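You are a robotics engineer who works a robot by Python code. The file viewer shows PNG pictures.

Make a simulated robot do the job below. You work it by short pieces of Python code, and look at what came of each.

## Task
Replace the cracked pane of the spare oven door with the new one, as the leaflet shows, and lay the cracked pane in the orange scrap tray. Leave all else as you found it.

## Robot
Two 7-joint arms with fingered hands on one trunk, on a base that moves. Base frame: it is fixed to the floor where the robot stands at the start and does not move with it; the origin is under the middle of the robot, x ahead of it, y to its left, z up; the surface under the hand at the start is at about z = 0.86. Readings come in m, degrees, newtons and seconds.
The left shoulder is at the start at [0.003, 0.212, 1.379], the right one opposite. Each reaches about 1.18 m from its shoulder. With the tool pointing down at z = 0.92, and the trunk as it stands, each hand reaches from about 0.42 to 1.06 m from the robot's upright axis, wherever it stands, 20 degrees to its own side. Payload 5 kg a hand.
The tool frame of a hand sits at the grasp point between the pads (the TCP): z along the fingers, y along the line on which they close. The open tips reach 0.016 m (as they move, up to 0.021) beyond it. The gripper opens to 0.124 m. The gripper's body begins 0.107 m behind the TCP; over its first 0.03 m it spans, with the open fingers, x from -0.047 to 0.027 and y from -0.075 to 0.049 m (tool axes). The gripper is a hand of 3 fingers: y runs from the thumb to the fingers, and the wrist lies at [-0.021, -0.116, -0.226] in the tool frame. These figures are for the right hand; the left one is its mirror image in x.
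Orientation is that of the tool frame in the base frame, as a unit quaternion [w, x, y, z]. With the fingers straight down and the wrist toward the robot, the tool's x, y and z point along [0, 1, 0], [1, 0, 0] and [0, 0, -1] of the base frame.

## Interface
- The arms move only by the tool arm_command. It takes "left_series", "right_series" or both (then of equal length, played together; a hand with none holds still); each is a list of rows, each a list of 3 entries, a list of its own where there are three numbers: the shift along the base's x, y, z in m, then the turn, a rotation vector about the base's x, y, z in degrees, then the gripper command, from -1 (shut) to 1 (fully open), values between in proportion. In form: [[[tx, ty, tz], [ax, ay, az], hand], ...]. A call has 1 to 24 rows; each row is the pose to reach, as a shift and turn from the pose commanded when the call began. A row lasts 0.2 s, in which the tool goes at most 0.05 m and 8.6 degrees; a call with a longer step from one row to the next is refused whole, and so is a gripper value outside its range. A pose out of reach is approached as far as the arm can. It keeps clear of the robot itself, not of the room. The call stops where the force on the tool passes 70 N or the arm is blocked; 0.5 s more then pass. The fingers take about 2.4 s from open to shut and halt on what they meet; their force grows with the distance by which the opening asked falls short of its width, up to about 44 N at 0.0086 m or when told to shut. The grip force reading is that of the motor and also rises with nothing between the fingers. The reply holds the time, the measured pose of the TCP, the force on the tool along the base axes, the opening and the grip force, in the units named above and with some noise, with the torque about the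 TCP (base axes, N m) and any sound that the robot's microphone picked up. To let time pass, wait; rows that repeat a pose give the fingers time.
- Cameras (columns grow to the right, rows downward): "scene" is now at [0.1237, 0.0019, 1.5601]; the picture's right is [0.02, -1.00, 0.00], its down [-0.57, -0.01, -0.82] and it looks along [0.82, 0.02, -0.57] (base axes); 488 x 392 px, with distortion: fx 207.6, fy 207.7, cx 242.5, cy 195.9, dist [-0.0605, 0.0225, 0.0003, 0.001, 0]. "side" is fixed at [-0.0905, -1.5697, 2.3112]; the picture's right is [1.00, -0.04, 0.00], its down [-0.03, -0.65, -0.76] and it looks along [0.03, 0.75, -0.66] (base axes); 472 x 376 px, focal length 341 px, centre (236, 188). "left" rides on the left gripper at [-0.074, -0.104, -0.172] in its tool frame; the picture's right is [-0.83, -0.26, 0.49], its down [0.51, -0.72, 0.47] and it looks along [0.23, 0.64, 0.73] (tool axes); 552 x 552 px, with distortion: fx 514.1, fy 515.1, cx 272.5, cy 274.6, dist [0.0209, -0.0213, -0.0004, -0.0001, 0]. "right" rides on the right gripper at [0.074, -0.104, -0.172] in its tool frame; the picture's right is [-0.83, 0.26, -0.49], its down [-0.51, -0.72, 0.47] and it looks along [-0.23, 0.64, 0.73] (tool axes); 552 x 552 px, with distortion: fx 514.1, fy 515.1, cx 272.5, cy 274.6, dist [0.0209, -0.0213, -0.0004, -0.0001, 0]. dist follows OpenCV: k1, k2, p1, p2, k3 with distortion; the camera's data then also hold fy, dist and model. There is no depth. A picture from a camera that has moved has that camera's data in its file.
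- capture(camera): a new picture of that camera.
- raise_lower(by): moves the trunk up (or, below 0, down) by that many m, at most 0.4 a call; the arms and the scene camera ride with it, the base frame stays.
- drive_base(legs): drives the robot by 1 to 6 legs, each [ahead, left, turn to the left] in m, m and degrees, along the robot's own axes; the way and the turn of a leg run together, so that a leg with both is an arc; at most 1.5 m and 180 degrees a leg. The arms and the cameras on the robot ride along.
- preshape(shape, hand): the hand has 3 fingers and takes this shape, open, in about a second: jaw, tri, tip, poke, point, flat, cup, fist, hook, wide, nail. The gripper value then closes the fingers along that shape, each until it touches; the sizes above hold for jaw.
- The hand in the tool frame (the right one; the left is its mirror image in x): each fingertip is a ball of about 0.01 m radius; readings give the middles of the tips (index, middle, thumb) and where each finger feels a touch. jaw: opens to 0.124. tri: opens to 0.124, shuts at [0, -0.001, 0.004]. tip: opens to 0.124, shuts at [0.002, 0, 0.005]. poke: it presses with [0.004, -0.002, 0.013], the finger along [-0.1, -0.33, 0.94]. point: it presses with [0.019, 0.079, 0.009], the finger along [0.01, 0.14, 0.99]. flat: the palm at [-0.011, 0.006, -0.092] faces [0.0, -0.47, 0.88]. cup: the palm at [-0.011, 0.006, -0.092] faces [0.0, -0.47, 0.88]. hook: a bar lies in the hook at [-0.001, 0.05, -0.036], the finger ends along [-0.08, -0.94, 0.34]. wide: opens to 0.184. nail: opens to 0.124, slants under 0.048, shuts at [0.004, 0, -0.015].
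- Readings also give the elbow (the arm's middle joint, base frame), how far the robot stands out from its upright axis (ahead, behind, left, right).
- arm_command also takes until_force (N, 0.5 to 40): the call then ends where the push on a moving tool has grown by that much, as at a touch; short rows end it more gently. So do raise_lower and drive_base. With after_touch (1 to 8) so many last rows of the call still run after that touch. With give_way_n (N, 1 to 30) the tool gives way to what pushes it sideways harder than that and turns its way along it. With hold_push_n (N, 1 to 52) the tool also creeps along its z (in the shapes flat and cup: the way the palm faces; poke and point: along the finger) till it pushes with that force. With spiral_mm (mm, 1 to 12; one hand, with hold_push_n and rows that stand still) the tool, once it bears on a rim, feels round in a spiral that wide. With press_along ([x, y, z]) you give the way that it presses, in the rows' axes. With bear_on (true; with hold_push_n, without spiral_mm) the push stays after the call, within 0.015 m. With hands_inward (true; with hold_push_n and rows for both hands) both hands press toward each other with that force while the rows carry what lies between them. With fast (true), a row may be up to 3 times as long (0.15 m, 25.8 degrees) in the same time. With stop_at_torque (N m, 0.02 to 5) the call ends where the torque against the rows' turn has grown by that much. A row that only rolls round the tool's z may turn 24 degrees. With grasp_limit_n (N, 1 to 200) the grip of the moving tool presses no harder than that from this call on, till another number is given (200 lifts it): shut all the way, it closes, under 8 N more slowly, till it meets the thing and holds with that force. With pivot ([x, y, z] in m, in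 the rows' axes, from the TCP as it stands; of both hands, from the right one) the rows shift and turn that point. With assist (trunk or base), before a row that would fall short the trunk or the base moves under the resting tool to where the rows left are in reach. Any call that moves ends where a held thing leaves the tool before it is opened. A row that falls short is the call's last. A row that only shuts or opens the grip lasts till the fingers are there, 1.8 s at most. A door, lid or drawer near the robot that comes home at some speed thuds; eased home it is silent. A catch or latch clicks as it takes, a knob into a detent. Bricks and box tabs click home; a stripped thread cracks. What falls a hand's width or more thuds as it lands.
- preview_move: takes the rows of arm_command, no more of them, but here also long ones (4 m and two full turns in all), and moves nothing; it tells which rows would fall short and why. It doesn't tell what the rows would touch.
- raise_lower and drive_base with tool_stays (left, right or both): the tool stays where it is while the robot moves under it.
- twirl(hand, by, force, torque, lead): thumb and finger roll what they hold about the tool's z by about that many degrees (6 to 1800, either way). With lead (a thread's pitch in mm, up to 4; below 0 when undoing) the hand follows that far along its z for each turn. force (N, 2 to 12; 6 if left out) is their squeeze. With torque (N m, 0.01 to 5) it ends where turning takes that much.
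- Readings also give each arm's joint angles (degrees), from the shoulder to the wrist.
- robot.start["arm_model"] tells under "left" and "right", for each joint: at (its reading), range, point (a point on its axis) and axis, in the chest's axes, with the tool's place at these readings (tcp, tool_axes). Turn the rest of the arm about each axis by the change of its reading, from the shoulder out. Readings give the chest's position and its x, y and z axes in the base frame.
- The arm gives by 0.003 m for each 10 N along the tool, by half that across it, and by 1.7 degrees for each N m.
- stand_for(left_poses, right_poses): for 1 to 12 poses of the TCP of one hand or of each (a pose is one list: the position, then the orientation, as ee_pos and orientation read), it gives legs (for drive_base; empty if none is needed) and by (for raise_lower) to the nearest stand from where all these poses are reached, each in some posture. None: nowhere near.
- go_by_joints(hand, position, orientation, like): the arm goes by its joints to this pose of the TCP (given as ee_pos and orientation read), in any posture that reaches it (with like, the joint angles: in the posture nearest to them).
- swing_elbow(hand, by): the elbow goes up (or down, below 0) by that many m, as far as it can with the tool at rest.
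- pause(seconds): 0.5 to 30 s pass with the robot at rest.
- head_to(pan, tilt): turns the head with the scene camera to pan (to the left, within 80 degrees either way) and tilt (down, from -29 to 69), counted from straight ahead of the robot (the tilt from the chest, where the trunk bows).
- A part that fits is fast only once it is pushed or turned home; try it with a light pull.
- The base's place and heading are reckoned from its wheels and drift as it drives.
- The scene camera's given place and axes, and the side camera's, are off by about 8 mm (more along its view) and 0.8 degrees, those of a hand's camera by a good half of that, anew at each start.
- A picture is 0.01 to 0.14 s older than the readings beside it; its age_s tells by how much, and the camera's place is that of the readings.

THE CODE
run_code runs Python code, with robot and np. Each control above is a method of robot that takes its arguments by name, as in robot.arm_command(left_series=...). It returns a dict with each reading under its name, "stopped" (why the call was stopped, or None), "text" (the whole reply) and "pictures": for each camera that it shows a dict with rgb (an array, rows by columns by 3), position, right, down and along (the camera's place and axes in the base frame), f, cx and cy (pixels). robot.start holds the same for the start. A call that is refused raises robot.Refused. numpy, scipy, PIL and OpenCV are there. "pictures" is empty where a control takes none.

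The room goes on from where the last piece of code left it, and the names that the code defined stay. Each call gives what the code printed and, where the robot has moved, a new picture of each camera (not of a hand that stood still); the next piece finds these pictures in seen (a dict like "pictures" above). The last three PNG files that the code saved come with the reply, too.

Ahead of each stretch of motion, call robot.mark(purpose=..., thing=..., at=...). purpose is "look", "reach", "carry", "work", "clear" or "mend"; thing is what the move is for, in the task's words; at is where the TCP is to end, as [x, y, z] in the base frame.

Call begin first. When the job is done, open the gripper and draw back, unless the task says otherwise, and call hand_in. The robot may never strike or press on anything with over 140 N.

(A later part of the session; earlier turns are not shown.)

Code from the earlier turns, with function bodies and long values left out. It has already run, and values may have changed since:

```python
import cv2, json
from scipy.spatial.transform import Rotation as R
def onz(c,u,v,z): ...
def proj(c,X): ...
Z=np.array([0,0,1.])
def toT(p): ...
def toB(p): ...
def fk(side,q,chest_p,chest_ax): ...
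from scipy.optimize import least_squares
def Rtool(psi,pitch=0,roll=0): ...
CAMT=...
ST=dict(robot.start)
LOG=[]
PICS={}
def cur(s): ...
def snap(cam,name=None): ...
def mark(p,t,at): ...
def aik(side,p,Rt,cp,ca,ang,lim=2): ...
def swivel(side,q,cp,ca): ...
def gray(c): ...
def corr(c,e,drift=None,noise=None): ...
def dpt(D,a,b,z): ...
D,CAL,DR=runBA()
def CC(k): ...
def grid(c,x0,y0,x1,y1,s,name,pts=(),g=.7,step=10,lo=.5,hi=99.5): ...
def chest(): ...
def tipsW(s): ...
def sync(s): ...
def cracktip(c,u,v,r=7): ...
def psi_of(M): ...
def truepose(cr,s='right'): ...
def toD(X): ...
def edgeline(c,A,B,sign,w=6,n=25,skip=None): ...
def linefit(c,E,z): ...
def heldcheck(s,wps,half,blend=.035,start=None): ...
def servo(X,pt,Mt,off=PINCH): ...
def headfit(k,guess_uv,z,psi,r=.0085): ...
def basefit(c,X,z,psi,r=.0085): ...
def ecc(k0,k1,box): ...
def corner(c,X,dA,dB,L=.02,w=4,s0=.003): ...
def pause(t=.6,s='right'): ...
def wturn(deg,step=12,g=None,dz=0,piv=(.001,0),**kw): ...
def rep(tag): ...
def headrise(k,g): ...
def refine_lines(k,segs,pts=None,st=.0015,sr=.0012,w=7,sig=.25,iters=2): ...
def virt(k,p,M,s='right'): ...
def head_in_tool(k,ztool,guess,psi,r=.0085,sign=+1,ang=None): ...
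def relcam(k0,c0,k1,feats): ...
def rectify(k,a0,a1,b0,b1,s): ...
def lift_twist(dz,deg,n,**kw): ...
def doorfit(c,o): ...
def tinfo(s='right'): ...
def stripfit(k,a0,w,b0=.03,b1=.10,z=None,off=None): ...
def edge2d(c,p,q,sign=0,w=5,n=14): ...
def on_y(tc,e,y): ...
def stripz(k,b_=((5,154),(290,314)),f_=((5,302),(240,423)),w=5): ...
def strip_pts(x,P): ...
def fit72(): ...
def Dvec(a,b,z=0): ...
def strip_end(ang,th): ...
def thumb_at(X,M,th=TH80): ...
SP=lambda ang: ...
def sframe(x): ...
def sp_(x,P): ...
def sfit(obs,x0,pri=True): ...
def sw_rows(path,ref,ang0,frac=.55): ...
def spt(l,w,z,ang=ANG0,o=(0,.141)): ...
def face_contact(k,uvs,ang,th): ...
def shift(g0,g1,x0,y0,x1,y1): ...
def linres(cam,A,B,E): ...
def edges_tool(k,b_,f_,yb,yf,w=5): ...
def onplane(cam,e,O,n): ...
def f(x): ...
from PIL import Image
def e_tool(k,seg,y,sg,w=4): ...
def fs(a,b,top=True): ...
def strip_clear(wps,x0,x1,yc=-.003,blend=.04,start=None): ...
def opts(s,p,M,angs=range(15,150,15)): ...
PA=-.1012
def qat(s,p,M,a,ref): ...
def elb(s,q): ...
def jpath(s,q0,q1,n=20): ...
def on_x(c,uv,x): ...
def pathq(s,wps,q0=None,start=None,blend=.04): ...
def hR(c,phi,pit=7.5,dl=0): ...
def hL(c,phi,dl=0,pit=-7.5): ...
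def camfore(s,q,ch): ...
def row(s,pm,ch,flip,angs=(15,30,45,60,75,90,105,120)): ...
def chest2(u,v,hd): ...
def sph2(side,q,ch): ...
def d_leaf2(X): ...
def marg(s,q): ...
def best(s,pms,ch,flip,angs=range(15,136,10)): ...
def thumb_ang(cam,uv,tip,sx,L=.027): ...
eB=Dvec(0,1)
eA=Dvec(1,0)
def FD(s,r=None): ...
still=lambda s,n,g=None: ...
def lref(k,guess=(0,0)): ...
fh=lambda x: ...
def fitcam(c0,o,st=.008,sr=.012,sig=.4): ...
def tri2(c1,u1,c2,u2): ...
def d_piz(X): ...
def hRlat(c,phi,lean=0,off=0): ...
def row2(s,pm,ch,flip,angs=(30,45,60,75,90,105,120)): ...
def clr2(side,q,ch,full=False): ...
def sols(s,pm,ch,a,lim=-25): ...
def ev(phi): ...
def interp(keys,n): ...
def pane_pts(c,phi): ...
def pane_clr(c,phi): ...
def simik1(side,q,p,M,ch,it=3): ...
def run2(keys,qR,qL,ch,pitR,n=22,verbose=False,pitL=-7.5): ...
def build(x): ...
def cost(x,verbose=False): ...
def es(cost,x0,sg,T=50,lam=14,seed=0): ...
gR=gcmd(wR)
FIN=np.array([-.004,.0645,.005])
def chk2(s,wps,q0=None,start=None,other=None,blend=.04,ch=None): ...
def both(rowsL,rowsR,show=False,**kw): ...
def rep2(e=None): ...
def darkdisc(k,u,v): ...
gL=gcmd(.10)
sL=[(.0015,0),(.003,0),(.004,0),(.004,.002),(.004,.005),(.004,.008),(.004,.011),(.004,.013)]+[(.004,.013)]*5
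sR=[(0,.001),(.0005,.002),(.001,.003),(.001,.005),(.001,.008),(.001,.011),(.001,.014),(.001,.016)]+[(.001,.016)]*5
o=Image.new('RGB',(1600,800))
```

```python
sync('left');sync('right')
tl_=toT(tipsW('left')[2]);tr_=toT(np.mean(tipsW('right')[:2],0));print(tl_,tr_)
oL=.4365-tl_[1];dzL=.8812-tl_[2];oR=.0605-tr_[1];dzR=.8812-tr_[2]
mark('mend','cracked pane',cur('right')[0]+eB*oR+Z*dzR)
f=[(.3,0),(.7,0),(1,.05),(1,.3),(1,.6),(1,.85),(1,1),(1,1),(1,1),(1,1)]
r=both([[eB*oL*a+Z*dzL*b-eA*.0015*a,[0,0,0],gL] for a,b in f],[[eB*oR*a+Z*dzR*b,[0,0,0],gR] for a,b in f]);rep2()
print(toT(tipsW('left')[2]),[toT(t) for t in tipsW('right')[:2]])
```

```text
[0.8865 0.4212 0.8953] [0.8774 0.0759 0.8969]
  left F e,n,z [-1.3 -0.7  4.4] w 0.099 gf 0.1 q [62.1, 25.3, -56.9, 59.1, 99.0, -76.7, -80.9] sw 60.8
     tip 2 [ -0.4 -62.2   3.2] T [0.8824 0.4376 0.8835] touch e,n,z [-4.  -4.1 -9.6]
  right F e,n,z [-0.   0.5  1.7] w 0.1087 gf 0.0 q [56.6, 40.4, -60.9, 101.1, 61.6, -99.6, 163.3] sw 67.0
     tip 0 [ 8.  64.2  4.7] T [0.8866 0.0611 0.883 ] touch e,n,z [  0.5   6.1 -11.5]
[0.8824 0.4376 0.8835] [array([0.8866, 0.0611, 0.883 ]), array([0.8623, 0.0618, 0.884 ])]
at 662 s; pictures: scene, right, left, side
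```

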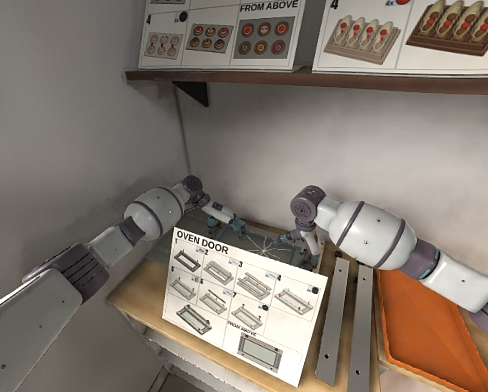

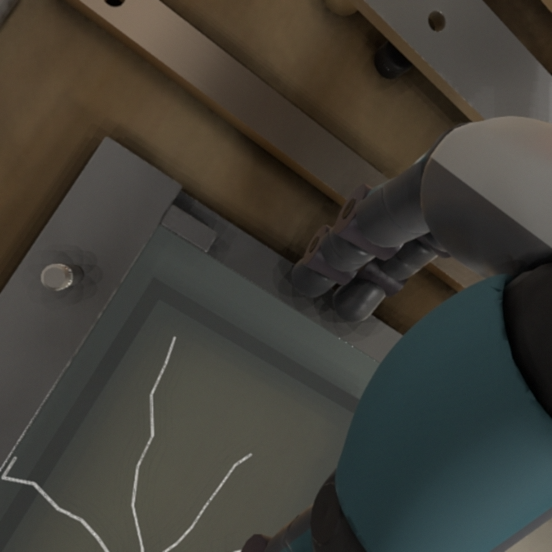

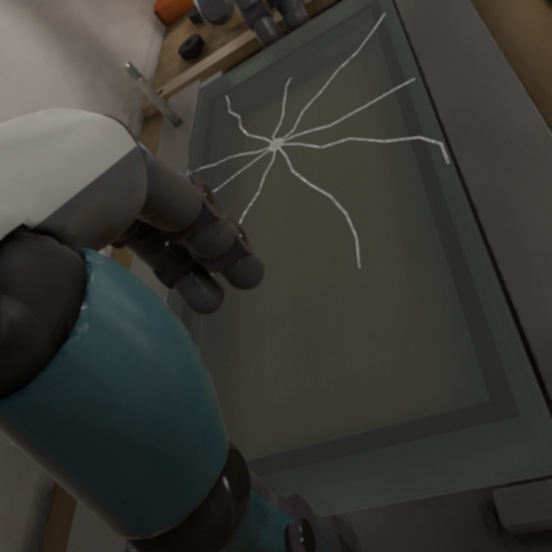

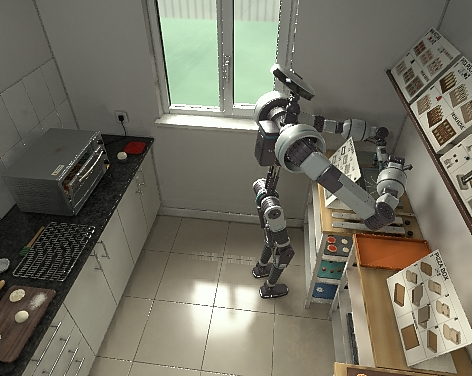

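```python
def brief(tag=''):
    o=[]
    for s,ix in(('left',[2]),('right',[0,1])):
        f=np.array(LOG[-1].get(s+'_mean force',ST[s+'_force']));t=np.array(ST[s+'_fingertips']);p,M=cur(s);to=LOG[-1].get(s+'_touch') or [None]*3
        o.append('%s F %s tcp %s tip %s tch %s'%(s[0],np.array([f@-eB,f@eA,f[2]]).round(1),toT(p).round(4),toT(p+M@t[ix].mean(0))[1:].round(4),[None if to[i] is None else (np.array([(M@(np.array(to[i])-t[i]))@x for x in(-eB,Z)])*1000).round(1).tolist() for i in ix]))
    print(tag,ST['clock'],' | '.join(o))
def step2(dL,dR,n=2,h=3,**kw):
    dL,dR=np.array(dL),np.array(dR)
    return both([[dL*min(1,(i+1)/n),[0,0,0],gL] for i in range(n+h)],[[dR*min(1,(i+1)/n),[0,0,0],gR] for i in range(n+h)],**kw)
mark('work','cracked pane',cur('right')[0]+eB*.008)
step2(-eB*.009,eB*.0095,n=5);brief()
step2(-eB*.003,eB*.003);brief()
step2(-eB*.003,eB*.003);brief()
snap('right','R133');snap('left','L133')
```

```text
663.6 l F [-9.7 -0.7  4.9] tcp [0.895  0.3743 0.8933] tip [0.4362 0.8821] tch [[3.8, -2.9]] | r F [1.7 0.1 3.4] tcp [0.8801 0.1211 0.9231] tip [0.0693 0.8832] tch [[-0.8, -9.1], [-9.0, -0.1]]
 665.1 l F [-17.1  -0.4   4.7] tcp [0.8946 0.3739 0.893 ] tip [0.4359 0.882 ] tch [[5.8, -0.6]] | r F [5.1 0.2 4.6] tcp [0.8798 0.1221 0.9241] tip [0.0701 0.885 ] tch [[-2.0, -5.3], [-8.5, 0.5]]
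 666.5 l F [-23.5   0.4   3.8] tcp [0.8962 0.3745 0.8939] tip [0.4366 0.8831] tch [[6.6, -0.3]] | r F [10.3 -1.2  3.8] tcp [0.879  0.1218 0.9224] tip [0.0681 0.8832] tch [[-5.5, -4.2], [-8.0, 1.7]]
at 667 s; pictures: scene, right, left, side
```

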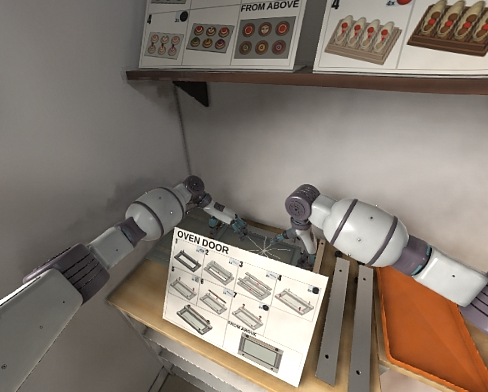

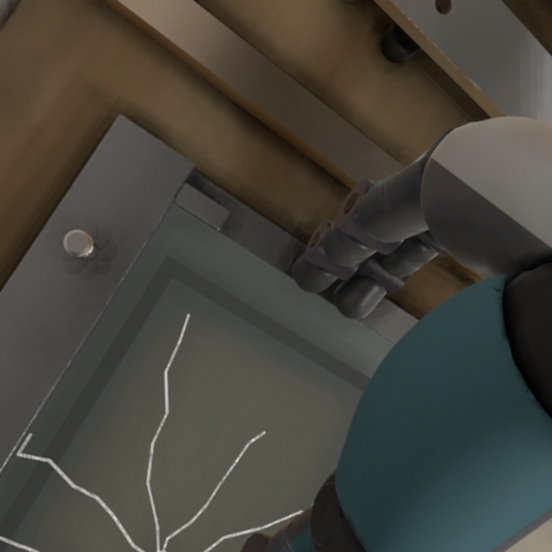

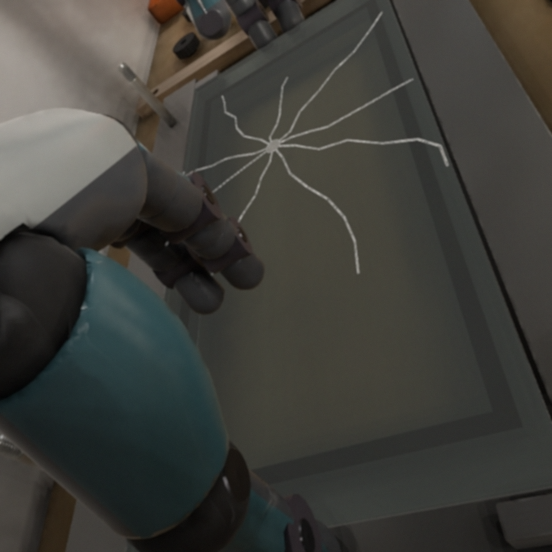

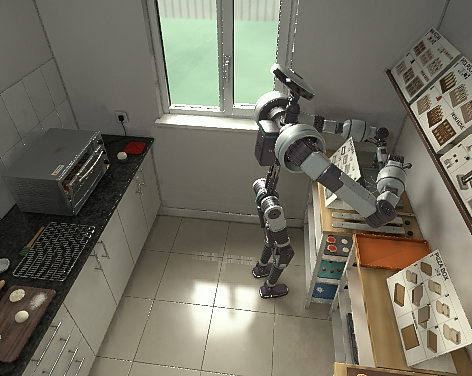

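```python
step2(eB*.0005,eB*.0065,n=4);brief('even')
snap('left','L134')
for i in range(4):
    step2([0,0,0],Z*.0025,n=1,h=3);brief('up %d'%i)
    if ST['right_force']@-eB<10: break
snap('right','R135');snap('left','L135')
```

```text
even 668.4 l F [-24.6  -0.5   3.3] tcp [0.8969 0.375  0.8935] tip [0.4362 0.8833] tch [[6.9, -0.9]] | r F [20.1 -1.9  2.7] tcp [0.8814 0.1253 0.9221] tip [0.0702 0.8834] tch [[-7.2, 0.1], [-6.9, 0.1]]
up 0 669.7 l F [-24.4  -1.4   2.7] tcp [0.897  0.3749 0.8937] tip [0.4359 0.8834] tch [[6.3, -1.1]] | r F [23.1 -2.8 -3.2] tcp [0.8811 0.1243 0.9229] tip [0.0709 0.884 ] tch [[-6.1, 0.4], [-8.0, -0.4]]
up 1 670.8 l F [-25.4  -2.2   3.1] tcp [0.8968 0.3751 0.8936] tip [0.4359 0.8832] tch [[5.0, -1.3]] | r F [24.8 -2.2 -2.8] tcp [0.8812 0.1229 0.9251] tip [0.07   0.8866] tch [[-6.8, 0.6], [-7.3, -0.2]]
up 2 671.9 l F [-25.4  -2.5   4.2] tcp [0.8969 0.3752 0.8938] tip [0.436  0.8833] tch [[5.5, -1.2]] | r F [24.8 -0.8 -2.4] tcp [0.8808 0.1235 0.9281] tip [0.0716 0.89  ] tch [[-7.3, 0.2], [-6.4, -1.0]]
up 3 673.0 l F [-25.7  -2.3   4.9] tcp [0.8969 0.3749 0.894 ] tip [0.4356 0.8832] tch [[5.5, -1.0]] | r F [24.4  0.1 -3.2] tcp [0.8807 0.1228 0.9286] tip [0.071  0.8908] tch [[-7.3, -0.6], [-6.8, -0.0]]
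at 673 s; pictures: scene, right, side
```

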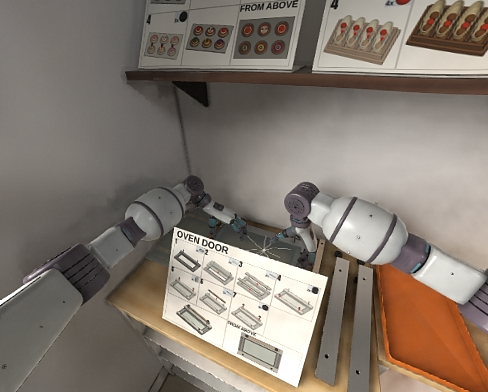

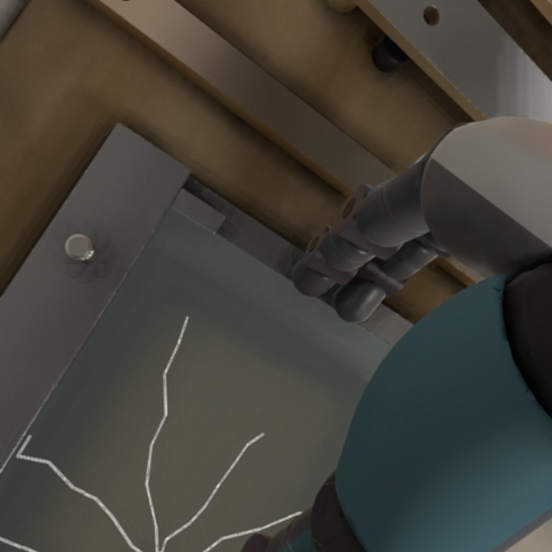

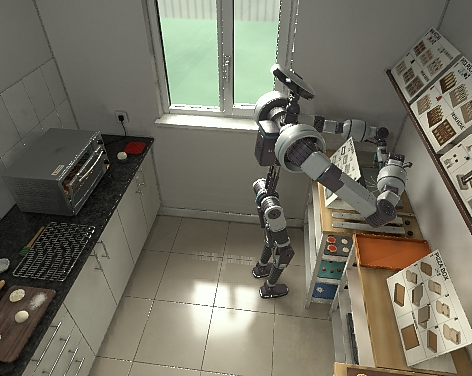

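```python
mark('carry','cracked pane',cur('left')[0]+Z*.012)
for i in range(4):
    step2(Z*.0035,[0,0,0] if i<3 else Z*.002,n=1,h=3);brief('left up %d'%i)
    if ST['left_force']@eB<12: break
snap('right','R136');snap('left','L136')
def G(k): return gray(PICS[k]).astype(np.float32)
def tipsR(k): c=CC(k);return np.array([cracktip(c,*uv) for uv in RT]).round(2).tolist()
RT=[(187,317),(263,434)]
for k in('R133','R135','R136'): print(k,tipsR(k))
```

```text
left up 0 674.3 l F [-24.3  -1.   -0. ] tcp [0.8955 0.3736 0.8933] tip [0.431  0.8825] tch [[5.4, -1.8]] | r F [22.7 -0.2  1.9] tcp [0.8808 0.1231 0.932 ] tip [0.0731 0.8946] tch [[1.3, -9.2], [-4.0, -7.9]]
left up 1 675.6 l F [-20.9   0.4  -2.7] tcp [0.8947 0.3734 0.8978] tip [0.4311 0.887 ] tch [[6.5, -1.1]] | r F [19.3  0.5  8. ] tcp [0.881  0.1238 0.9325] tip [0.0724 0.8946] tch [[1.4, -10.4], [-3.7, -7.7]]
left up 2 676.9 l F [-18.9   0.4  -2.8] tcp [0.8946 0.3729 0.9016] tip [0.4305 0.8906] tch [[7.0, -0.5]] | r F [18.   0.5  9. ] tcp [0.881  0.1239 0.9329] tip [0.0706 0.895 ] tch [[-0.7, -7.8], [-4.4, -10.1]]
left up 3 678.2 l F [-18.1   0.5  -2.4] tcp [0.8957 0.3724 0.9061] tip [0.4317 0.8947] tch [[6.9, -0.8]] | r F [19.5 -1.   5.2] tcp [0.8804 0.1254 0.9348] tip [0.0714 0.8966] tch [[-0.6, -9.2], [-4.5, -8.9]]
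R133 [[188.46, 313.51], [264.92, 431.19]]
R135 [[187.24, 316.08], [263.5, 433.23]]
R136 [[189.29, 318.65], [259.99, 434.19]]
at 678 s; pictures: scene, right, left, side
```

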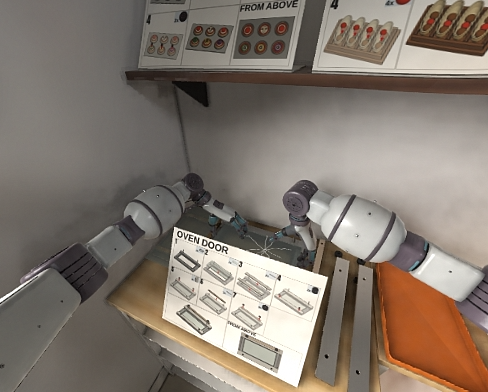

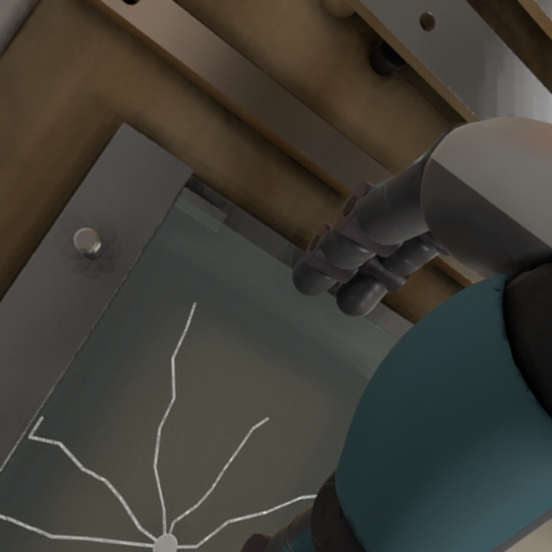

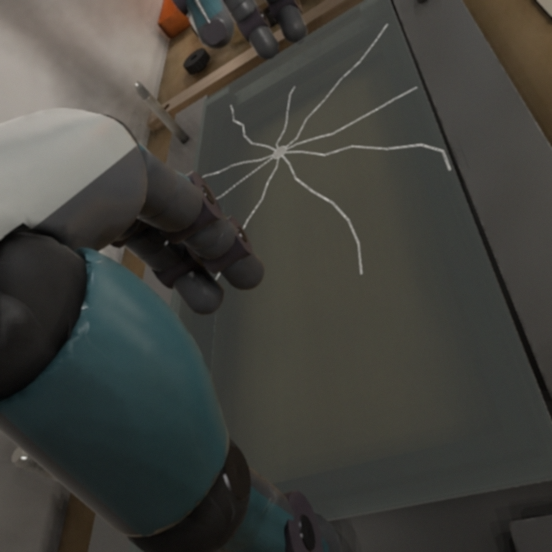

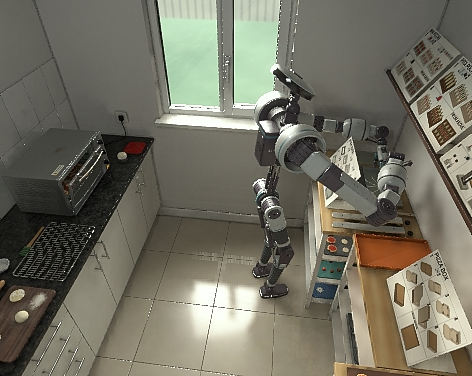

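```python
def cL(c,phi,rho=42,pit=0):
    "left hand, thumb and index slanted sideways under the end; c: middle of the pane's underside"
    M=Rtool(phi+90,pit,-rho);return c-ev(phi)*.175-Z*.012-M@np.array([0,0,.0045]),M
def cR(c,phi,pit=34,fin=None):
    M=Rtool(phi,pit);return c+ev(phi)*.175-Z*.012-M@(FIN if fin is None else fin),M
ch=chest()
KC2={'door':(dpt(D,PA,-.06,.882),-91.2),'up':(toB([.88,.18,1.0]),-88),'v.05':(toB([.89,.05,1.05]),-78),'v-.1':(toB([.87,-.1,1.05]),-62),'v-.25':(toB([.83,-.25,1.04]),-42),'v-.3':(toB([.81,-.3,.98]),-18),'tray':(toB([.79,-.314,.89]),0)}
for k,(c,phi) in KC2.items():
    print('%-6s'%k,'R',row2('right',cR(c,phi),ch,False));print('       L',row2('left',cL(c,phi),ch,False))
KN2={'new':(toB([.82,.5435,.883]),0),'up':(toB([.82,.53,.93]),-5),'t35':(toB([.84,.455,.96]),-35),'t65':(toB([.87,.33,.97]),-65),'door up':(dpt(D,PA,0,.95),-91.2),'door':(dpt(D,PA,0,.895),-91.2)}
for st in[(.23,.019,12),(.22,.1,0),(.22,.15,12),(.15,.15,0)]:
    ch=chest2(*st);print('=====',st)
    for k,(c,phi) in KN2.items():
        print('%-7s'%k,'R',row2('right',cR(c,phi,15,np.array([-.004,.05,-.014])),ch,False));print('        L',row2('left',cL(c,phi),ch,False,angs=(0,15,30,45,60,75,90)))
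```

```text
door   R       -        0.056lea/2    0.073lea/11   0.087lea/6    0.089rea/2         -             -      
       L  0.005lea/42   0.026lea/50   0.032lef/57  -0.001lef/58  -0.022lef/40  -0.028lef/14        -      
up     R       -             -        0.077rea/3    0.077rea/8    0.077rea/6    0.031she/4   -0.005she/5  
       L  0.012lea/43   0.028lea/54   0.001lef/55  -0.036lef/55  -0.056lef/55  -0.059lef/32        -      
v.05   R       -             -             -        0.046rea/12   0.046rea/25   0.015she/26  -0.022she/2  
       L -0.005lea/35  -0.000lea/35   0.005lea/35  -0.032lef/35  -0.051lef/35  -0.047lef/33  -0.020lef/16 
v-.1   R       -             -        0.038rea/2    0.038rea/14   0.038rea/26   0.024she/12        -      
       L -0.007lea/18  -0.007lea/18  -0.007lea/18  -0.007lea/18  -0.007lea/18  -0.007lea/18  -0.007lea/4  
v-.25  R       -             -        0.054rea/6    0.054rea/17   0.054rea/28        -             -      
       L  0.037lea/10   0.037lea/6    0.037lea/5    0.037lea/6         -             -        0.037lea/6  
v-.3   R       -        0.033rea/2    0.033rea/11   0.033rea/22   0.033rea/33   0.033rea/17        -      
       L       -             -             -             -             -             -             -      
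tray   R  0.042rea/2    0.042rea/9    0.042rea/18   0.042rea/28   0.043rea/38   0.043rea/46        -      
       L       -             -             -             -             -             -             -      
===== (0.23, 0.019, 12)
new     R       -             -             -             -             -             -             -      
        L  0.023lef/21   0.023lef/23   0.024lef/23   0.024lef/23   0.024lef/23  -0.019lef/23  -0.067lef/14 
up      R  0.014lea/2    0.021lea/3    0.021lef/5    0.021lef/5    0.021lef/5    0.021lef/5    0.021lef/4  
        L  0.020lef/19   0.020lef/19   0.020lef/19   0.020lef/19   0.020lef/19  -0.026lef/19  -0.075lef/19 
t35     R -0.054lea/9   -0.045lea/11   0.004lea/15   0.041rea/20   0.041rea/27   0.041rea/27   0.041rea/24 
        L -0.003lef/25  -0.003lef/28  -0.003lef/28  -0.003lef/28  -0.003lef/28  -0.036lef/28  -0.079lef/28 
t65     R       -             -             -        0.071rea/7    0.071rea/16   0.052she/22  -0.003she/21 
        L -0.008lef/28  -0.007lef/39  -0.005lef/45  -0.004lef/45  -0.019lef/45  -0.057lef/45  -0.087lef/45 
door up R       -             -             -             -             -             -             -      
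        L -0.011lef/26  -0.010lef/34  -0.009lef/42  -0.010lef/52  -0.015lef/60  -0.028lef/55  -0.046lef/38 
door    R       -             -             -        0.057lea/2         -             -             -      
        L -0.011lea/28  -0.010lef/36  -0.009lef/44  -0.010lef/52  -0.011lef/58  -0.019lef/52  -0.031lef/35 
===== (0.22, 0.1, 0)
new     R       -             -             -             -             -             -             -      
        L  0.024lef/15   0.024lef/15   0.024lef/15   0.024lef/15  -0.050lef/15  -0.115lef/15  -0.157lef/6  
up      R       -        0.004lea/2    0.017lea/3    0.021lef/4    0.021lef/4    0.021lef/3         -      
        L  0.020lef/10   0.020lef/10   0.020lef/10   0.020lef/10  -0.054lef/10  -0.122lef/10  -0.167lef/10 
t35     R -0.048lea/10  -0.042lea/12  -0.015lea/16   0.036lea/22   0.041rea/23   0.041rea/22   0.041rea/18 
        L -0.003lef/17  -0.003lef/17  -0.003lef/17  -0.003lef/17  -0.056lef/17  -0.121lef/17  -0.169lef/17 
t65     R       -             -             -        0.059lea/9    0.071rea/18   0.071rea/27   0.037she/23 
        L -0.007lef/27  -0.005lef/32  -0.004lef/32  -0.028lef/32  -0.093lef/32  -0.145lef/32  -0.178lef/32 
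door up R       -             -             -        0.043lea/4    0.075lea/5    0.086rea/2    0.040she/2  
        L -0.010lef/26  -0.009lef/35  -0.010lef/45  -0.029lef/54  -0.080lef/54  -0.120lef/54  -0.142lef/54 
door    R       -             -             -        0.025lea/7    0.049lea/5    0.074lea/3    0.058she/2  
        L -0.011lef/29  -0.009lef/38  -0.010lef/48  -0.021lef/57  -0.065lef/59  -0.105lef/59  -0.129lef/50 
===== (0.22, 0.15, 12)
new     R -0.050lea/17  -0.057lea/21  -0.032lea/24   0.001lef/26   0.001lef/26   0.001lef/24   0.001lef/21 
        L  0.023lef/18   0.024lef/18   0.024lef/18  -0.028lef/18  -0.103lef/18  -0.157lef/15        -      
up      R -0.052lea/20  -0.056lea/24  -0.015lea/28   0.021lef/30   0.021lef/30   0.021lef/29   0.021lef/23 
        L  0.020lef/13   0.020lef/13   0.020lef/13  -0.034lef/13  -0.111lef/13  -0.169lef/13  -0.203lef/8  
t35     R -0.052lea/3   -0.053lea/6   -0.009lea/11   0.041rea/17   0.041rea/25   0.041rea/34   0.013she/22 
        L -0.003lef/18  -0.003lef/18  -0.003lef/18  -0.036lef/18  -0.113lef/18  -0.174lef/18  -0.215lef/18 
t65     R       -             -             -        0.069lea/6    0.071rea/16   0.052she/24  -0.005she/19 
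        L -0.007lef/24  -0.003lef/35  -0.014lef/35  -0.067lef/35  -0.132lef/35  -0.180lef/35  -0.210lef/35 
door up R       -             -             -        0.048lea/2    0.082lea/2         -             -      
        L -0.010lef/22  -0.009lef/32  -0.015lef/41  -0.052lef/50  -0.103lef/57  -0.139lef/58  -0.159lef/55 
door    R       -             -             -        0.031lea/6    0.057lea/3         -             -      
        L -0.010lef/22  -0.009lef/32  -0.012lef/41  -0.039lef/48  -0.088lef/55  -0.123lef/59  -0.144lef/51 
===== (0.15, 0.15, 0)
new     R       -             -             -             -             -             -             -      
        L  0.024lef/21   0.024lef/21   0.024lef/21  -0.043lef/21  -0.114lef/21  -0.164lef/14        -      
up      R       -             -             -             -             -             -             -      
        L  0.020lef/16   0.020lef/16   0.020lef/16  -0.050lef/16  -0.124lef/16  -0.178lef/16  -0.208lef/7  
t35     R -0.035lea/16  -0.018lea/18   0.009lea/21   0.036lea/25   0.041rea/25   0.041rea/24   0.041rea/21 
        L -0.003lef/21  -0.003lef/21  -0.003lef/21  -0.055lef/21  -0.130lef/21  -0.188lef/21  -0.226lef/21 
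t65     R       -             -       -0.010lea/6    0.033lea/13   0.068lea/21   0.071rea/29   0.071rea/23 
        L -0.006lef/26  -0.003lef/38  -0.016lef/38  -0.077lef/38  -0.140lef/38  -0.186lef/38  -0.213lef/38 
door up R       -             -             -        0.012lea/6    0.048lea/15   0.079lea/13   0.086rea/12 
        L -0.010lef/27  -0.009lef/37  -0.016lef/46  -0.054lef/55  -0.102lef/62  -0.136lef/63  -0.153lef/53 
door    R       -             -       -0.041lea/2   -0.016lea/10   0.016lea/16   0.045lea/13   0.067lea/12 
        L -0.010lef/27  -0.010lef/36  -0.013lef/45  -0.040lef/53  -0.086lef/60  -0.120lef/65  -0.138lef/48
at 678 s; pictures: none, as the robot has not moved
```

```python
from skimage.registration import phase_cross_correlation as _p
```

```text
Traceback (most recent call last):
  File "code226", line 1, in <module>
    from skimage.registration import phase_cross_correlation as _p
ModuleNotFoundError: No module named 'skimage'
at 678 s; pictures: none, as the robot has not moved
```

```python
def track(k0,k1,uv,h=12,guess=(0,0),S=14):
    g0,g1=G(k0),G(k1);u,v=int(round(uv[0])),int(round(uv[1]));T=g0[max(0,v-h):v+h+1,max(0,u-h):u+h+1];x0,y0=max(0,u-h),max(0,v-h)
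    X0,Y0=max(0,int(x0+guess[0]-S)),max(0,int(y0+guess[1]-S));W=g1[Y0:int(y0+guess[1]+T.shape[0]+S),X0:int(x0+guess[0]+T.shape[1]+S)]
    m=cv2.matchTemplate(W,T,cv2.TM_CCOEFF_NORMED);_,mx,_,loc=cv2.minMaxLoc(m);w=np.eye(2,3,dtype=np.float32);w[0,2]=X0+loc[0];w[1,2]=Y0+loc[1]
    try: mx,w=cv2.findTransformECC(T.copy(),g1,w,cv2.MOTION_TRANSLATION,(3,100,1e-6),None,3)
    except Exception: pass
    return np.array(uv)+w[:,2]-[x0,y0],mx
def panefit(k0,k1,fix,pane,side):
    c0=CC(k0);E=CAL[side];XF=[onz(c0,*uv,z) for uv,z in fix];XP=[onz(c0,*uv,.8847) for uv in pane]
    oF=np.array([track(k0,k1,uv)[0] for uv,z in fix]);oP=np.array([track(k0,k1,uv)[0] for uv in pane])
    s=least_squares(lambda x:np.r_[((proj(corr(PICS[k1],E,None,x),XF)-oF)/.15).ravel(),x[:3]/.001,x[3:]/.0015],np.zeros(6),x_scale=.001);c1=corr(PICS[k1],E,None,s.x)
    ctr=dpt(D,PA,0,.8847);B=np.array([eA,eB,Z]).T
    mv=lambda y,X:ctr+B@y[:3]+R.from_rotvec(B@y[3:]).as_matrix()@(X-ctr)
    s2=least_squares(lambda y:np.r_[((proj(c1,[mv(y,X) for X in XP])-oP)/.15).ravel(),y[:3]/.02,y[3:]/[.05,.01,.01]],np.zeros(6),x_scale=.001)
    dh=truepose(c1,side)[0]-truepose(c0,side)[0]
    print(k0,k1,'hand',(B.T@dh*1000).round(1),'res',np.abs(s.fun[:-6]).max().round(1),np.abs(s2.fun[:-6]).max().round(1),'ends R,L',[(B.T@(mv(s2.x,dpt(D,PA,b,.8847))-dpt(D,PA,b,.8847))*1000).round(1) for b in(-.175,.175)],'rot',np.degrees(s2.x[3:]).round(2))
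fixR=[((78,243),.9442),((120,118),.885),((193,166),.885),((400,45),.8735)];paneR=[(188.5,316),(264,432),(24,450),(166,374),(150,480)]
panefit('R133','R135',fixR,paneR,'right');panefit('R133','R136',fixR,paneR,'right')
fixL=[((125,68),.9442),((186,44),.872),((505,495),.885),((172,120),.885)];paneL=[(273,147),(358,270),(380,15),(411,81),(443,152),(224,99),(287,80)]
panefit('L134','L135',fixL,paneL,'left');panefit('L134','L136',fixL,paneL,'left')
```

```text
R133 R135 hand [ 0.2 -0.9  6.8] res 2.3 1.0 ends R,L [array([-0. , -0.3,  7. ]), array([-0.1, -0.4, -0.6])] rot [-1.24  0.02  0.01]
R133 R136 hand [ 0.4  1.7 13. ] res 2.0 30.4 ends R,L [array([ 7.1, -6.9, 35. ]), array([  1.3, -12.3, -26.1])] rot [ -9.87 -14.22   2.19]
L134 L135 hand [-0.1  0.2  0.9] res 1.5 0.7 ends R,L [array([-0.1,  0.2,  7.2]), array([-0.2,  0.1,  0.3])] rot [-1.12  0.    0.02]
L134 L136 hand [-11.4   7.5  16.2] res 10.5 2.4 ends R,L [array([-5.8,  4.7,  8.5]), array([-11.2,   4.6,  14. ])] rot [0.9  0.04 0.89]
at 678 s; pictures: none, as the robot has not moved
```

```python
def pin_pose(Lc,psi,gam,p,d=.03,half=.165):
    "Lc: middle of the pane's lower edge; fingers beneath"
    w=ev(psi);X=Lc+(half-d)*(np.cos(np.radians(gam))*w+np.sin(np.radians(gam))*Z);M=Rtool(psi,p);return X-M@np.array([0,0,.0045]),M
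def sph2(side,q,ch):
    t,T,pts,axs=fk(side,q,*ch);X=[];r=[];nm=[]
    def add(p,rr,n):X.append(p);r.append(rr);nm.append(n)
    for f in np.linspace(0,1,8): add(pts[1]+(pts[3]-pts[1])*f,.066,'upper')
    for f in np.linspace(0,1,13): add(pts[3]+(pts[5]-pts[3])*f,.07 if .4<f<.8 else .052 if f<.8 else .046,'fore')
    e1=np.cross(axs[5],axs[4]);e1/=np.linalg.norm(e1);e2=np.cross(axs[5],e1)
    for f in(-.03,.03):
        for a in np.arange(0,6.28,.785): add(pts[5]+axs[5]*f+.036*(np.cos(a)*e1+np.sin(a)*e2),.014,'wrist')
    add(pts[6],.035,'wr2');add(t+T@CAMT[side][0],.022,'cam');m=1 if side=='right' else -1
    for y,z in((-.045,-.135),(0,-.115),(.028,-.085)): add(t+T@np.array([-.005*m,y,z]),.027,'palm')
    for x in(.009,-.016):
        for y,z in((.028,.005),(.04,-.012),(.05,-.038)): add(t+T@np.array([x*m,y,z]),.012,'finger')
    for y,z in((-.03,.004),(-.043,-.02),(-.045,-.06)): add(t+T@np.array([0,y,z]),.013,'thumb')
    return toT(np.array(X)),np.array(r),nm
A7=(15,30,45,60,75,90,105)
def tab(s,K,stands):
    for st in stands:
        ch=chest2(*st);print('==',s,st,A7)
        for k,a in K.items(): print('  %-9s'%k,row2(s,pin_pose(toB(a[0]),*a[1:]),ch,False,A7))
KB={'scoop':([.85,.64,.90],-90,5,38,.0),'g60':([.85,.63,.885],-90,60,38),'lift':([.86,.55,.93],-80,65,35),'turn':([.84,.36,.93],-45,65,35),'over':([.81,.25,.92],-1,65,35),'g30':([.795,.248,.881],-1,30,35),'down':([.795,.248,.90],-1,7,32,.005)}
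tab('left',KB,[(.23,.019,12),(.28,.02,12),(.28,0,0)])
KT={'rear':([.795,.207,.91],-1,5,33,.005),'g60':([.795,.207,.885],-1,60,35),'mid':([.83,0,.93],30,65,35),'tray60':([.865,-.405,.87],90,60,35),'tray5':([.865,-.405,.88],90,7,35,.005)}
tab('left',KT,[(.23,.019,12),(.23,-.15,0)])
KF={'front':([.96,.19,.91],179,5,38,.005),'g60':([.96,.19,.885],179,60,38),'mid':([.92,-.05,.93],150,65,35),'tray60':([.865,-.405,.87],90,60,35),'tray5':([.865,-.405,.88],90,7,35,.005)}
tab('right',KF,[(.23,.019,12)])
```

```text
== left (0.23, 0.019, 12) (15, 30, 45, 60, 75, 90, 105)
  scoop     -0.069lea/3   -0.061lea/6   -0.046lea/12  -0.024lea/19  -0.000lea/27   0.012lef/36   0.015lef/38 
  g60             -             -       -0.019sel/7   -0.013sel/14  -0.006lef/22  -0.018lef/31  -0.014lef/38 
  lift            -             -       -0.033sel/4   -0.018sel/12  -0.002sel/20   0.003lef/30   0.009lef/39 
  turn            -             -        0.017lea/4    0.047lea/12   0.060sel/21   0.064lef/31   0.060she/40 
  over            -             -        0.003lea/4    0.035lea/12   0.073lea/21   0.069lef/31   0.070she/39 
  g30       -0.048lea/6   -0.047lea/9   -0.033lea/14  -0.010lea/21   0.020lea/28   0.049rea/36   0.049rea/35 
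  down      -0.040lea/15  -0.044lea/18  -0.030lea/22  -0.005lea/28   0.010rea/31   0.010rea/32   0.010rea/30 
== left (0.28, 0.02, 12) (15, 30, 45, 60, 75, 90, 105)
  scoop           -       -0.065lea/3   -0.039lea/9   -0.017lea/17  -0.003lef/26  -0.019lef/36  -0.016lef/37 
  g60             -             -       -0.027sel/4   -0.019sel/12  -0.034lef/21  -0.047lef/31  -0.044lef/37 
  lift            -             -             -       -0.018sel/10  -0.018lef/19  -0.029lef/30  -0.023lef/38 
  turn            -             -             -        0.039lea/10   0.041lef/20   0.030lef/31   0.039lef/39 
  over            -             -             -        0.027lea/10   0.048lef/20   0.037lef/31   0.046lef/39 
  g30             -       -0.044lea/5   -0.049lea/11  -0.014lea/18   0.020lea/27   0.049rea/36   0.049rea/37 
  down      -0.047lea/9   -0.051lea/13  -0.043lea/18  -0.024lea/24   0.010rea/32   0.010rea/38   0.010rea/36 
== left (0.28, 0, 0) (15, 30, 45, 60, 75, 90, 105)
  scoop           -             -       -0.037lea/7   -0.014lea/16  -0.014lef/25  -0.032lef/36  -0.030lef/37 
  g60             -             -       -0.030sel/2   -0.022sel/10  -0.043lef/20  -0.058lef/31  -0.055lef/35 
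  lift            -             -             -       -0.018sel/8   -0.031lef/19  -0.043lef/30  -0.037lef/34 
  turn            -             -             -        0.034lea/9    0.023lef/19   0.012lef/30   0.021lef/36 
  over            -             -             -        0.022lea/8    0.031lef/19   0.019lef/30   0.029lef/36 
  g30             -       -0.050lea/2   -0.041lea/8   -0.022lea/16   0.021lea/26   0.049rea/36   0.049rea/37 
  down      -0.049lea/5   -0.040lea/9   -0.048lea/15  -0.036lea/22   0.010rea/31   0.010rea/40   0.010rea/37 
== left (0.23, 0.019, 12) (15, 30, 45, 60, 75, 90, 105)
  rear      -0.038lea/13  -0.036lea/17  -0.026lea/21  -0.003lea/26   0.008rea/28   0.008rea/28   0.008rea/27 
  g60             -             -       -0.025lea/6    0.006lea/14   0.044lea/23   0.084lea/33   0.098rea/38 
  mid             -             -        0.012lea/2    0.048lea/10   0.087lea/19   0.079she/27   0.057she/25 
  tray60          -             -             -             -             -             -             -      
  tray5           -             -             -             -             -             -             -      
== left (0.23, -0.15, 0) (15, 30, 45, 60, 75, 90, 105)
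  rear      -0.049lea/11  -0.038lea/14  -0.036lea/19  -0.010lea/25   0.008rea/32   0.008rea/40   0.008rea/40 
  g60             -             -       -0.028lea/5    0.004lea/13   0.042lea/23   0.080lea/33   0.098rea/37 
  mid             -             -             -        0.035lea/8    0.077lea/18   0.080she/29   0.056she/38 
  tray60          -             -       -0.018lea/3   -0.007lea/12   0.037lea/12   0.099lea/10   0.097she/9  
  tray5           -       -0.029lea/3   -0.054lea/9   -0.051lea/16  -0.017lea/17   0.024lea/13   0.061lea/12 
== right (0.23, 0.019, 12) (15, 30, 45, 60, 75, 90, 105)
  front           -             -       -0.050lea/4   -0.019lea/13   0.006sel/24   0.023sel/35   0.026lea/33 
  g60             -             -             -        0.002sel/10   0.009sel/20   0.022sel/31   0.014she/37 
  mid             -             -             -       -0.035sel/4   -0.014sel/16   0.008sel/29   0.025she/31 
  tray60          -             -             -       -0.008sel/9    0.013sel/21   0.032sel/33   0.051sel/14 
  tray5           -             -       -0.012sel/6    0.010sel/16   0.030sel/27   0.049sel/38   0.066sel/38
at 678 s; pictures: none, as the robot has not moved
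```

```python
def end_pose(Lc,psi,gam,p,d=.03):
    "thumb beneath; psi: the way from the held end to the lower end; p>0: wrist laid outward"
    X=Lc+(.35-d)*(-np.cos(np.radians(gam))*ev(psi)+np.sin(np.radians(gam))*Z);M=Rtool(psi,-p);return X-M@np.array([-.002,0,.0045]),M
def hang_pts(Lc,psi,gam):
    a=-np.cos(np.radians(gam))*ev(psi)+np.sin(np.radians(gam))*Z;n=np.cross(Z,ev(psi))
    return toT(np.array([Lc+a*x+n*y for x in np.linspace(0,.35,15) for y in(-.0825,-.04,0,.04,.0825)]))
def hang_clr(Lc,psi,gam):
    X=hang_pts(Lc,psi,gam);o={'p-leaf':d_leaf2(X).min()-.004,'p-piz':d_piz(X).min(),'p-rear':1.062-X[:,0].max(),'p-left':.645-X[:,1].max()}
    for b in(-.14,.14):
        s_=toT(dpt(D,0,b,0));o['stud%+d'%np.sign(b)]=np.hypot(np.hypot(X[:,0]-s_[0],X[:,1]-s_[1]),np.maximum(0,X[:,2]-.944)).min()-.004
    k=min(o,key=o.get);return k,round(float(o[k]),3)
def run1(keys,q,ch,n=20,show=True):
    out=[]
    for u,v,z,psi,gam,p in interp(keys,n):
        Lc=toB([u,v,z]);pm=end_pose(Lc,psi,gam,p);q=simik1('right',q,*pm,ch,5);out.append(q)
        if show: print(np.round([u,v,z,psi,gam,p],2).tolist(),'tcp',toT(pm[0]).round(2),clr2('right',q,ch),int(marg('right',q)),q.round().astype(int).tolist(),round(swivel('right',q,*ch)),hang_clr(Lc,psi,gam))
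    return q
ch=chest()
KE=[[.88,.385,.885,89,2,35],[.88,.42,.878,89,20,42],[.88,.42,.875,89,45,42],[.88,.42,.875,89,72,40],[.87,.40,.93,89,75,40],[.89,.0,.93,80,75,40],[.93,-.22,.93,40,75,40],[1.02,-.314,.91,0,75,40],[1.045,-.314,.866,0,72,40],[1.045,-.314,.866,0,40,40],[1.045,-.314,.866,0,6,32]]
for a in(60,85):
    qs=[q for q in aik('right',*end_pose(toB(KE[0][:3]),*KE[0][3:]),*ch,a) if q[1]<100];print(a,[q.round().astype(int).tolist() for q in qs])
    run1(KE,[q for q in qs if q[5]<0][0],ch,n=26)
```

```text
60 [[21, 46, -26, 95, 114, -48, -75], [21, 46, -26, 95, -66, 48, 105]]
[0.88, 0.38, 0.88, 89.0, 2.0, 35.0] tcp [0.87 0.06 0.9 ] (0.07, 'self:cam') 49 [21, 46, -26, 95, 114, -48, -75] 60 ('stud-1', 0.014)
[0.88, 0.41, 0.88, 89.0, 14.21, 39.75] tcp [0.87 0.1  0.96] (0.072, 'self:cam') 45 [23, 45, -25, 98, 115, -47, -71] 57 ('stud+1', 0.016)
[0.88, 0.42, 0.88, 89.0, 26.43, 42.0] tcp [0.87 0.13 1.02] (0.076, 'self:cam') 42 [28, 45, -27, 102, 113, -44, -64] 56 ('stud+1', 0.018)
[0.88, 0.42, 0.88, 89.0, 38.64, 42.0] tcp [0.87 0.17 1.08] (0.082, 'self:cam') 39 [34, 45, -31, 104, 108, -42, -54] 55 ('stud+1', 0.017)
[0.88, 0.42, 0.88, 89.0, 50.85, 41.57] tcp [0.87 0.22 1.13] (0.087, 'self:cam') 38 [42, 43, -36, 105, 102, -41, -44] 55 ('stud+1', 0.015)
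[0.88, 0.42, 0.88, 89.0, 63.07, 40.66] tcp [0.88 0.27 1.16] (0.092, 'self:cam') 40 [50, 39, -41, 103, 95, -41, -35] 54 ('stud+1', 0.016)
[0.88, 0.41, 0.89, 89.0, 72.95, 40.0] tcp [0.87 0.32 1.2 ] (0.096, 'self:cam') 42 [57, 35, -44, 102, 90, -41, -28] 53 ('stud+1', 0.021)
[0.87, 0.37, 0.93, 88.34, 75.0, 40.0] tcp [0.87 0.29 1.24] (0.067, 'shelf:wrist') 37 [58, 38, -42, 106, 90, -43, -23] 54 ('stud+1', 0.028)
[0.87, 0.3, 0.93, 86.78, 75.0, 40.0] tcp [0.87 0.22 1.24] (0.066, 'shelf:wrist') 33 [54, 46, -38, 111, 95, -43, -25] 57 ('stud+1', 0.089)
[0.88, 0.23, 0.93, 85.21, 75.0, 40.0] tcp [0.87 0.15 1.24] (0.066, 'shelf:wrist') 30 [48, 53, -32, 114, 102, -42, -29] 60 ('p-rear', 0.101)
[0.88, 0.16, 0.93, 83.64, 75.0, 40.0] tcp [0.87 0.08 1.24] (0.065, 'shelf:wrist') 28 [41, 61, -25, 116, 110, -41, -36] 64 ('stud-1', 0.039)
[0.89, 0.09, 0.93, 82.07, 75.0, 40.0] tcp [0.87 0.01 1.24] (0.065, 'shelf:wrist') 27 [30, 68, -16, 116, 121, -41, -44] 69 ('stud-1', 0.023)
[0.89, 0.02, 0.93, 80.5, 75.0, 40.0] tcp [ 0.87 -0.06  1.24] (0.066, 'shelf:wrist') 28 [12, 75, 0, 116, 133, -41, -55] 75 ('p-rear', 0.092)
[0.9, -0.05, 0.93, 71.7, 75.0, 40.0] tcp [ 0.87 -0.13  1.24] (0.066, 'shelf:wrist') 25 [-24, 75, 34, 119, 134, -37, -54] 78 ('p-rear', 0.085)
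[0.91, -0.11, 0.93, 59.49, 75.0, 40.0] tcp [ 0.87 -0.19  1.24] (0.084, 'shelf:wrist') 20 [-35, 67, 49, 124, 119, -35, -40] 73 ('p-rear', 0.08)
[0.92, -0.18, 0.93, 47.28, 75.0, 40.0] tcp [ 0.86 -0.24  1.24] (0.106, 'self:cam') 16 [-44, 61, 59, 127, 105, -31, -26] 72 ('p-rear', 0.079)
[0.94, -0.23, 0.93, 35.06, 75.0, 40.0] tcp [ 0.87 -0.28  1.24] (0.111, 'shelf:palm') 13 [-53, 59, 65, 130, 83, -25, -3] 76 ('p-rear', 0.073)
[0.97, -0.26, 0.92, 22.85, 75.0, 40.0] tcp [ 0.89 -0.29  1.23] (0.116, 'shelf:palm') 10 [-52, 60, 63, 134, 46, -28, 33] 76 ('p-rear', 0.061)
[1.0, -0.29, 0.92, 10.64, 75.0, 40.0] tcp [ 0.91 -0.3   1.23] (0.111, 'rear:finger') 8 [-40, 60, 53, 135, 27, -42, 49] 71 ('p-rear', 0.051)
[1.02, -0.31, 0.9, 0.0, 74.47, 40.0] tcp [ 0.94 -0.31  1.21] (0.089, 'rear:finger') 9 [-32, 62, 42, 135, 14, -54, 60] 71 ('p-rear', 0.038)
[1.04, -0.31, 0.87, 0.0, 67.07, 40.0] tcp [ 0.92 -0.31  1.16] (0.108, 'rear:finger') 8 [-33, 57, 38, 136, 7, -51, 61] 71 ('p-rear', 0.017)
[1.04, -0.31, 0.87, 0.0, 54.85, 40.0] tcp [ 0.86 -0.31  1.13] (0.145, 'self:cam') 2 [-39, 49, 38, 141, 2, -49, 60] 69 ('p-rear', 0.017)
[1.04, -0.31, 0.87, 0.0, 42.64, 40.0] tcp [ 0.81 -0.31  1.09] (0.145, 'self:cam') 0 [-43, 40, 36, 144, -6, -43, 59] 68 ('p-rear', 0.017)
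[1.04, -0.31, 0.87, 0.0, 30.43, 37.75] tcp [ 0.77 -0.31  1.03] (0.144, 'self:cam') 0 [-46, 33, 32, 143, -11, -38, 58] 69 ('p-rear', 0.017)
[1.04, -0.31, 0.87, 0.0, 18.21, 34.87] tcp [ 0.74 -0.31  0.97] (0.142, 'self:cam') 4 [-47, 28, 27, 140, -16, -33, 58] 70 ('p-rear', 0.017)
[1.04, -0.31, 0.87, 0.0, 6.0, 32.0] tcp [ 0.72 -0.31  0.9 ] (0.141, 'self:cam') 9 [-46, 25, 23, 134, -19, -29, 57] 70 ('p-rear', 0.017)
85 [[40, 59, -59, 95, 144, -33, -93], [40, 59, -59, 95, -36, 33, 87]]
[0.88, 0.38, 0.88, 89.0, 2.0, 35.0] tcp [0.87 0.06 0.9 ] (0.093, 'self:cam') 19 [40, 59, -59, 95, 144, -33, -93] 85 ('stud-1', 0.014)
[0.88, 0.41, 0.88, 89.0, 14.21, 39.75] tcp [0.87 0.1  0.96] (0.094, 'self:cam') 17 [42, 59, -57, 98, 146, -32, -91] 82 ('stud+1', 0.016)
[0.88, 0.42, 0.88, 89.0, 26.43, 42.0] tcp [0.87 0.13 1.02] (0.097, 'self:cam') 19 [48, 58, -59, 102, 145, -29, -85] 80 ('stud+1', 0.018)
[0.88, 0.42, 0.88, 89.0, 38.64, 42.0] tcp [0.87 0.17 1.08] (0.096, 'leaf:cam') 23 [57, 58, -64, 104, 140, -25, -75] 80 ('stud+1', 0.017)
[0.88, 0.42, 0.88, 89.0, 50.85, 41.57] tcp [0.87 0.22 1.13] (0.105, 'leaf:cam') 29 [67, 55, -72, 105, 134, -22, -64] 81 ('stud+1', 0.015)
[0.88, 0.42, 0.88, 89.0, 63.07, 40.66] tcp [0.88 0.27 1.16] (0.11, 'rear:wrist') 34 [78, 50, -80, 103, 129, -18, -53] 84 ('stud+1', 0.016)
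[0.88, 0.41, 0.89, 89.0, 72.95, 40.0] tcp [0.87 0.32 1.2 ] (0.085, 'shelf:fore') 38 [86, 46, -86, 102, 126, -16, -45] 87 ('stud+1', 0.021)
[0.87, 0.37, 0.93, 88.34, 75.0, 40.0] tcp [0.87 0.29 1.24] (0.05, 'shelf:fore') 37 [91, 50, -88, 106, 126, -16, -41] 89 ('stud+1', 0.028)
[0.87, 0.3, 0.93, 86.78, 75.0, 40.0] tcp [0.87 0.22 1.24] (0.054, 'shelf:fore') 33 [88, 58, -84, 111, 128, -18, -44] 87 ('stud+1', 0.089)
[0.88, 0.23, 0.93, 85.21, 75.0, 40.0] tcp [0.87 0.15 1.24] (0.056, 'shelf:fore') 30 [84, 66, -79, 114, 132, -21, -49] 86 ('p-rear', 0.101)
[0.88, 0.16, 0.93, 83.64, 75.0, 40.0] tcp [0.87 0.08 1.24] (0.057, 'shelf:fore') 24 [78, 74, -74, 116, 139, -25, -57] 87 ('stud-1', 0.039)
[0.89, 0.09, 0.93, 82.07, 75.0, 40.0] tcp [0.87 0.01 1.24] (0.058, 'shelf:fore') 15 [73, 81, -69, 116, 149, -28, -66] 89 ('stud-1', 0.023)
[0.89, 0.02, 0.93, 80.5, 75.0, 40.0] tcp [ 0.87 -0.06  1.24] (0.058, 'shelf:fore') 5 [68, 88, -66, 116, 159, -32, -76] 92 ('p-rear', 0.092)
[0.9, -0.05, 0.93, 71.7, 75.0, 40.0] tcp [ 0.87 -0.13  1.24] (0.073, 'shelf:wrist') -4 [67, 98, -68, 119, 168, -28, -84] 98 ('p-rear', 0.085)
[0.91, -0.11, 0.93, 59.49, 75.0, 40.0] tcp [ 0.87 -0.19  1.24] (0.086, 'shelf:wrist') -13 [69, 107, -74, 124, 177, -19, -91] 102 ('p-rear', 0.08)
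[0.92, -0.18, 0.93, 47.28, 75.0, 40.0] tcp [ 0.86 -0.24  1.24] (0.108, 'shelf:palm') -19 [74, 113, -80, 127, 183, -11, -95] 103 ('p-rear', 0.079)
[0.94, -0.23, 0.93, 35.06, 75.0, 40.0] tcp [ 0.87 -0.28  1.24] (0.111, 'shelf:palm') -21 [79, 117, -85, 130, 186, 1, -96] 102 ('p-rear', 0.073)
[0.97, -0.26, 0.92, 22.85, 75.0, 40.0] tcp [ 0.89 -0.29  1.23] (0.116, 'shelf:palm') -21 [84, 115, -89, 134, 186, 18, -95] 99 ('p-rear', 0.061)
[1.0, -0.29, 0.92, 10.64, 75.0, 40.0] tcp [ 0.91 -0.3   1.23] (0.111, 'rear:finger') -20 [88, 111, -92, 135, 185, 35, -92] 97 ('p-rear', 0.051)
[1.02, -0.31, 0.9, 0.0, 74.47, 40.0] tcp [ 0.94 -0.31  1.21] (0.089, 'rear:finger') -18 [89, 106, -94, 135, 182, 51, -88] 97 ('p-rear', 0.038)
[1.04, -0.31, 0.87, 0.0, 67.07, 40.0] tcp [ 0.92 -0.31  1.16] (0.108, 'rear:finger') -7 [88, 106, -101, 136, 172, 52, -81] 101 ('p-rear', 0.017)
[1.04, -0.31, 0.87, 0.0, 54.85, 40.0] tcp [ 0.86 -0.31  1.13] (0.149, 'piz:finger') 2 [86, 110, -108, 141, 162, 54, -75] 106 ('p-rear', 0.017)
[1.04, -0.31, 0.87, 0.0, 42.64, 40.0] tcp [ 0.81 -0.31  1.09] (0.154, 'self:cam') 0 [84, 111, -118, 144, 149, 58, -68] 113 ('p-rear', 0.017)
[1.04, -0.31, 0.87, 0.0, 30.43, 37.75] tcp [ 0.77 -0.31  1.03] (0.154, 'self:cam') 0 [82, 109, -127, 143, 140, 62, -62] 121 ('p-rear', 0.017)
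[1.04, -0.31, 0.87, 0.0, 18.21, 34.87] tcp [ 0.74 -0.31  0.97] (0.153, 'self:cam') 3 [81, 104, -136, 140, 135, 68, -56] 131 ('p-rear', 0.017)
[1.04, -0.31, 0.87, 0.0, 6.0, 32.0] tcp [ 0.72 -0.31  0.9 ] (0.15, 'self:cam') 3 [81, 95, -143, 134, 133, 74, -50] 141 ('p-rear', 0.017)
at 678 s; pictures: none, as the robot has not moved
```

```python
mark('mend','cracked pane',cur('left')[0]-Z*.012)
sL=[(0,.003),(0,.007),(0,.011),(.001,.0135),(.003,.0135),(.005,.0135),(.006,.0135),(.006,.0135),(.006,.0135),(.006,.0135),(.006,.0135)]
sR=[(0,0),(0,0),(0,0),(.002,0),(.005,.001),(.009,.003),(.012,.008),(.014,.015),(.014,.022),(.014,.025),(.014,.025)]
r=both([[eB*b-Z*z,[0,0,0],gL] for b,z in sL],[[-eB*b+Z*z,[0,0,0],gR] for b,z in sR]);brief()
snap('right','R137');snap('left','L137')
c=CC('R137');grid(PICS['R137'],0,0,440,440,3,'a.png',step=20,pts=[tuple(proj(c,dpt(D,a,b,z))[0]) for a,b,z in((0,-.14,.9442),(.018,-.195,.885),(-.018,-.195,.885))])
```

```text
681.6 l F [ 1.9 -0.   5.3] tcp [0.8969 0.3686 0.8954] tip [0.4277 0.8843] tch [[-7.6, -11.4]] | r F [-0.7 -1.  -0.1] tcp [0.8818 0.1204 0.9593] tip [0.0694 0.919 ] tch [None, None]
at 682 s; pictures: scene, right, left, side, a.png
```

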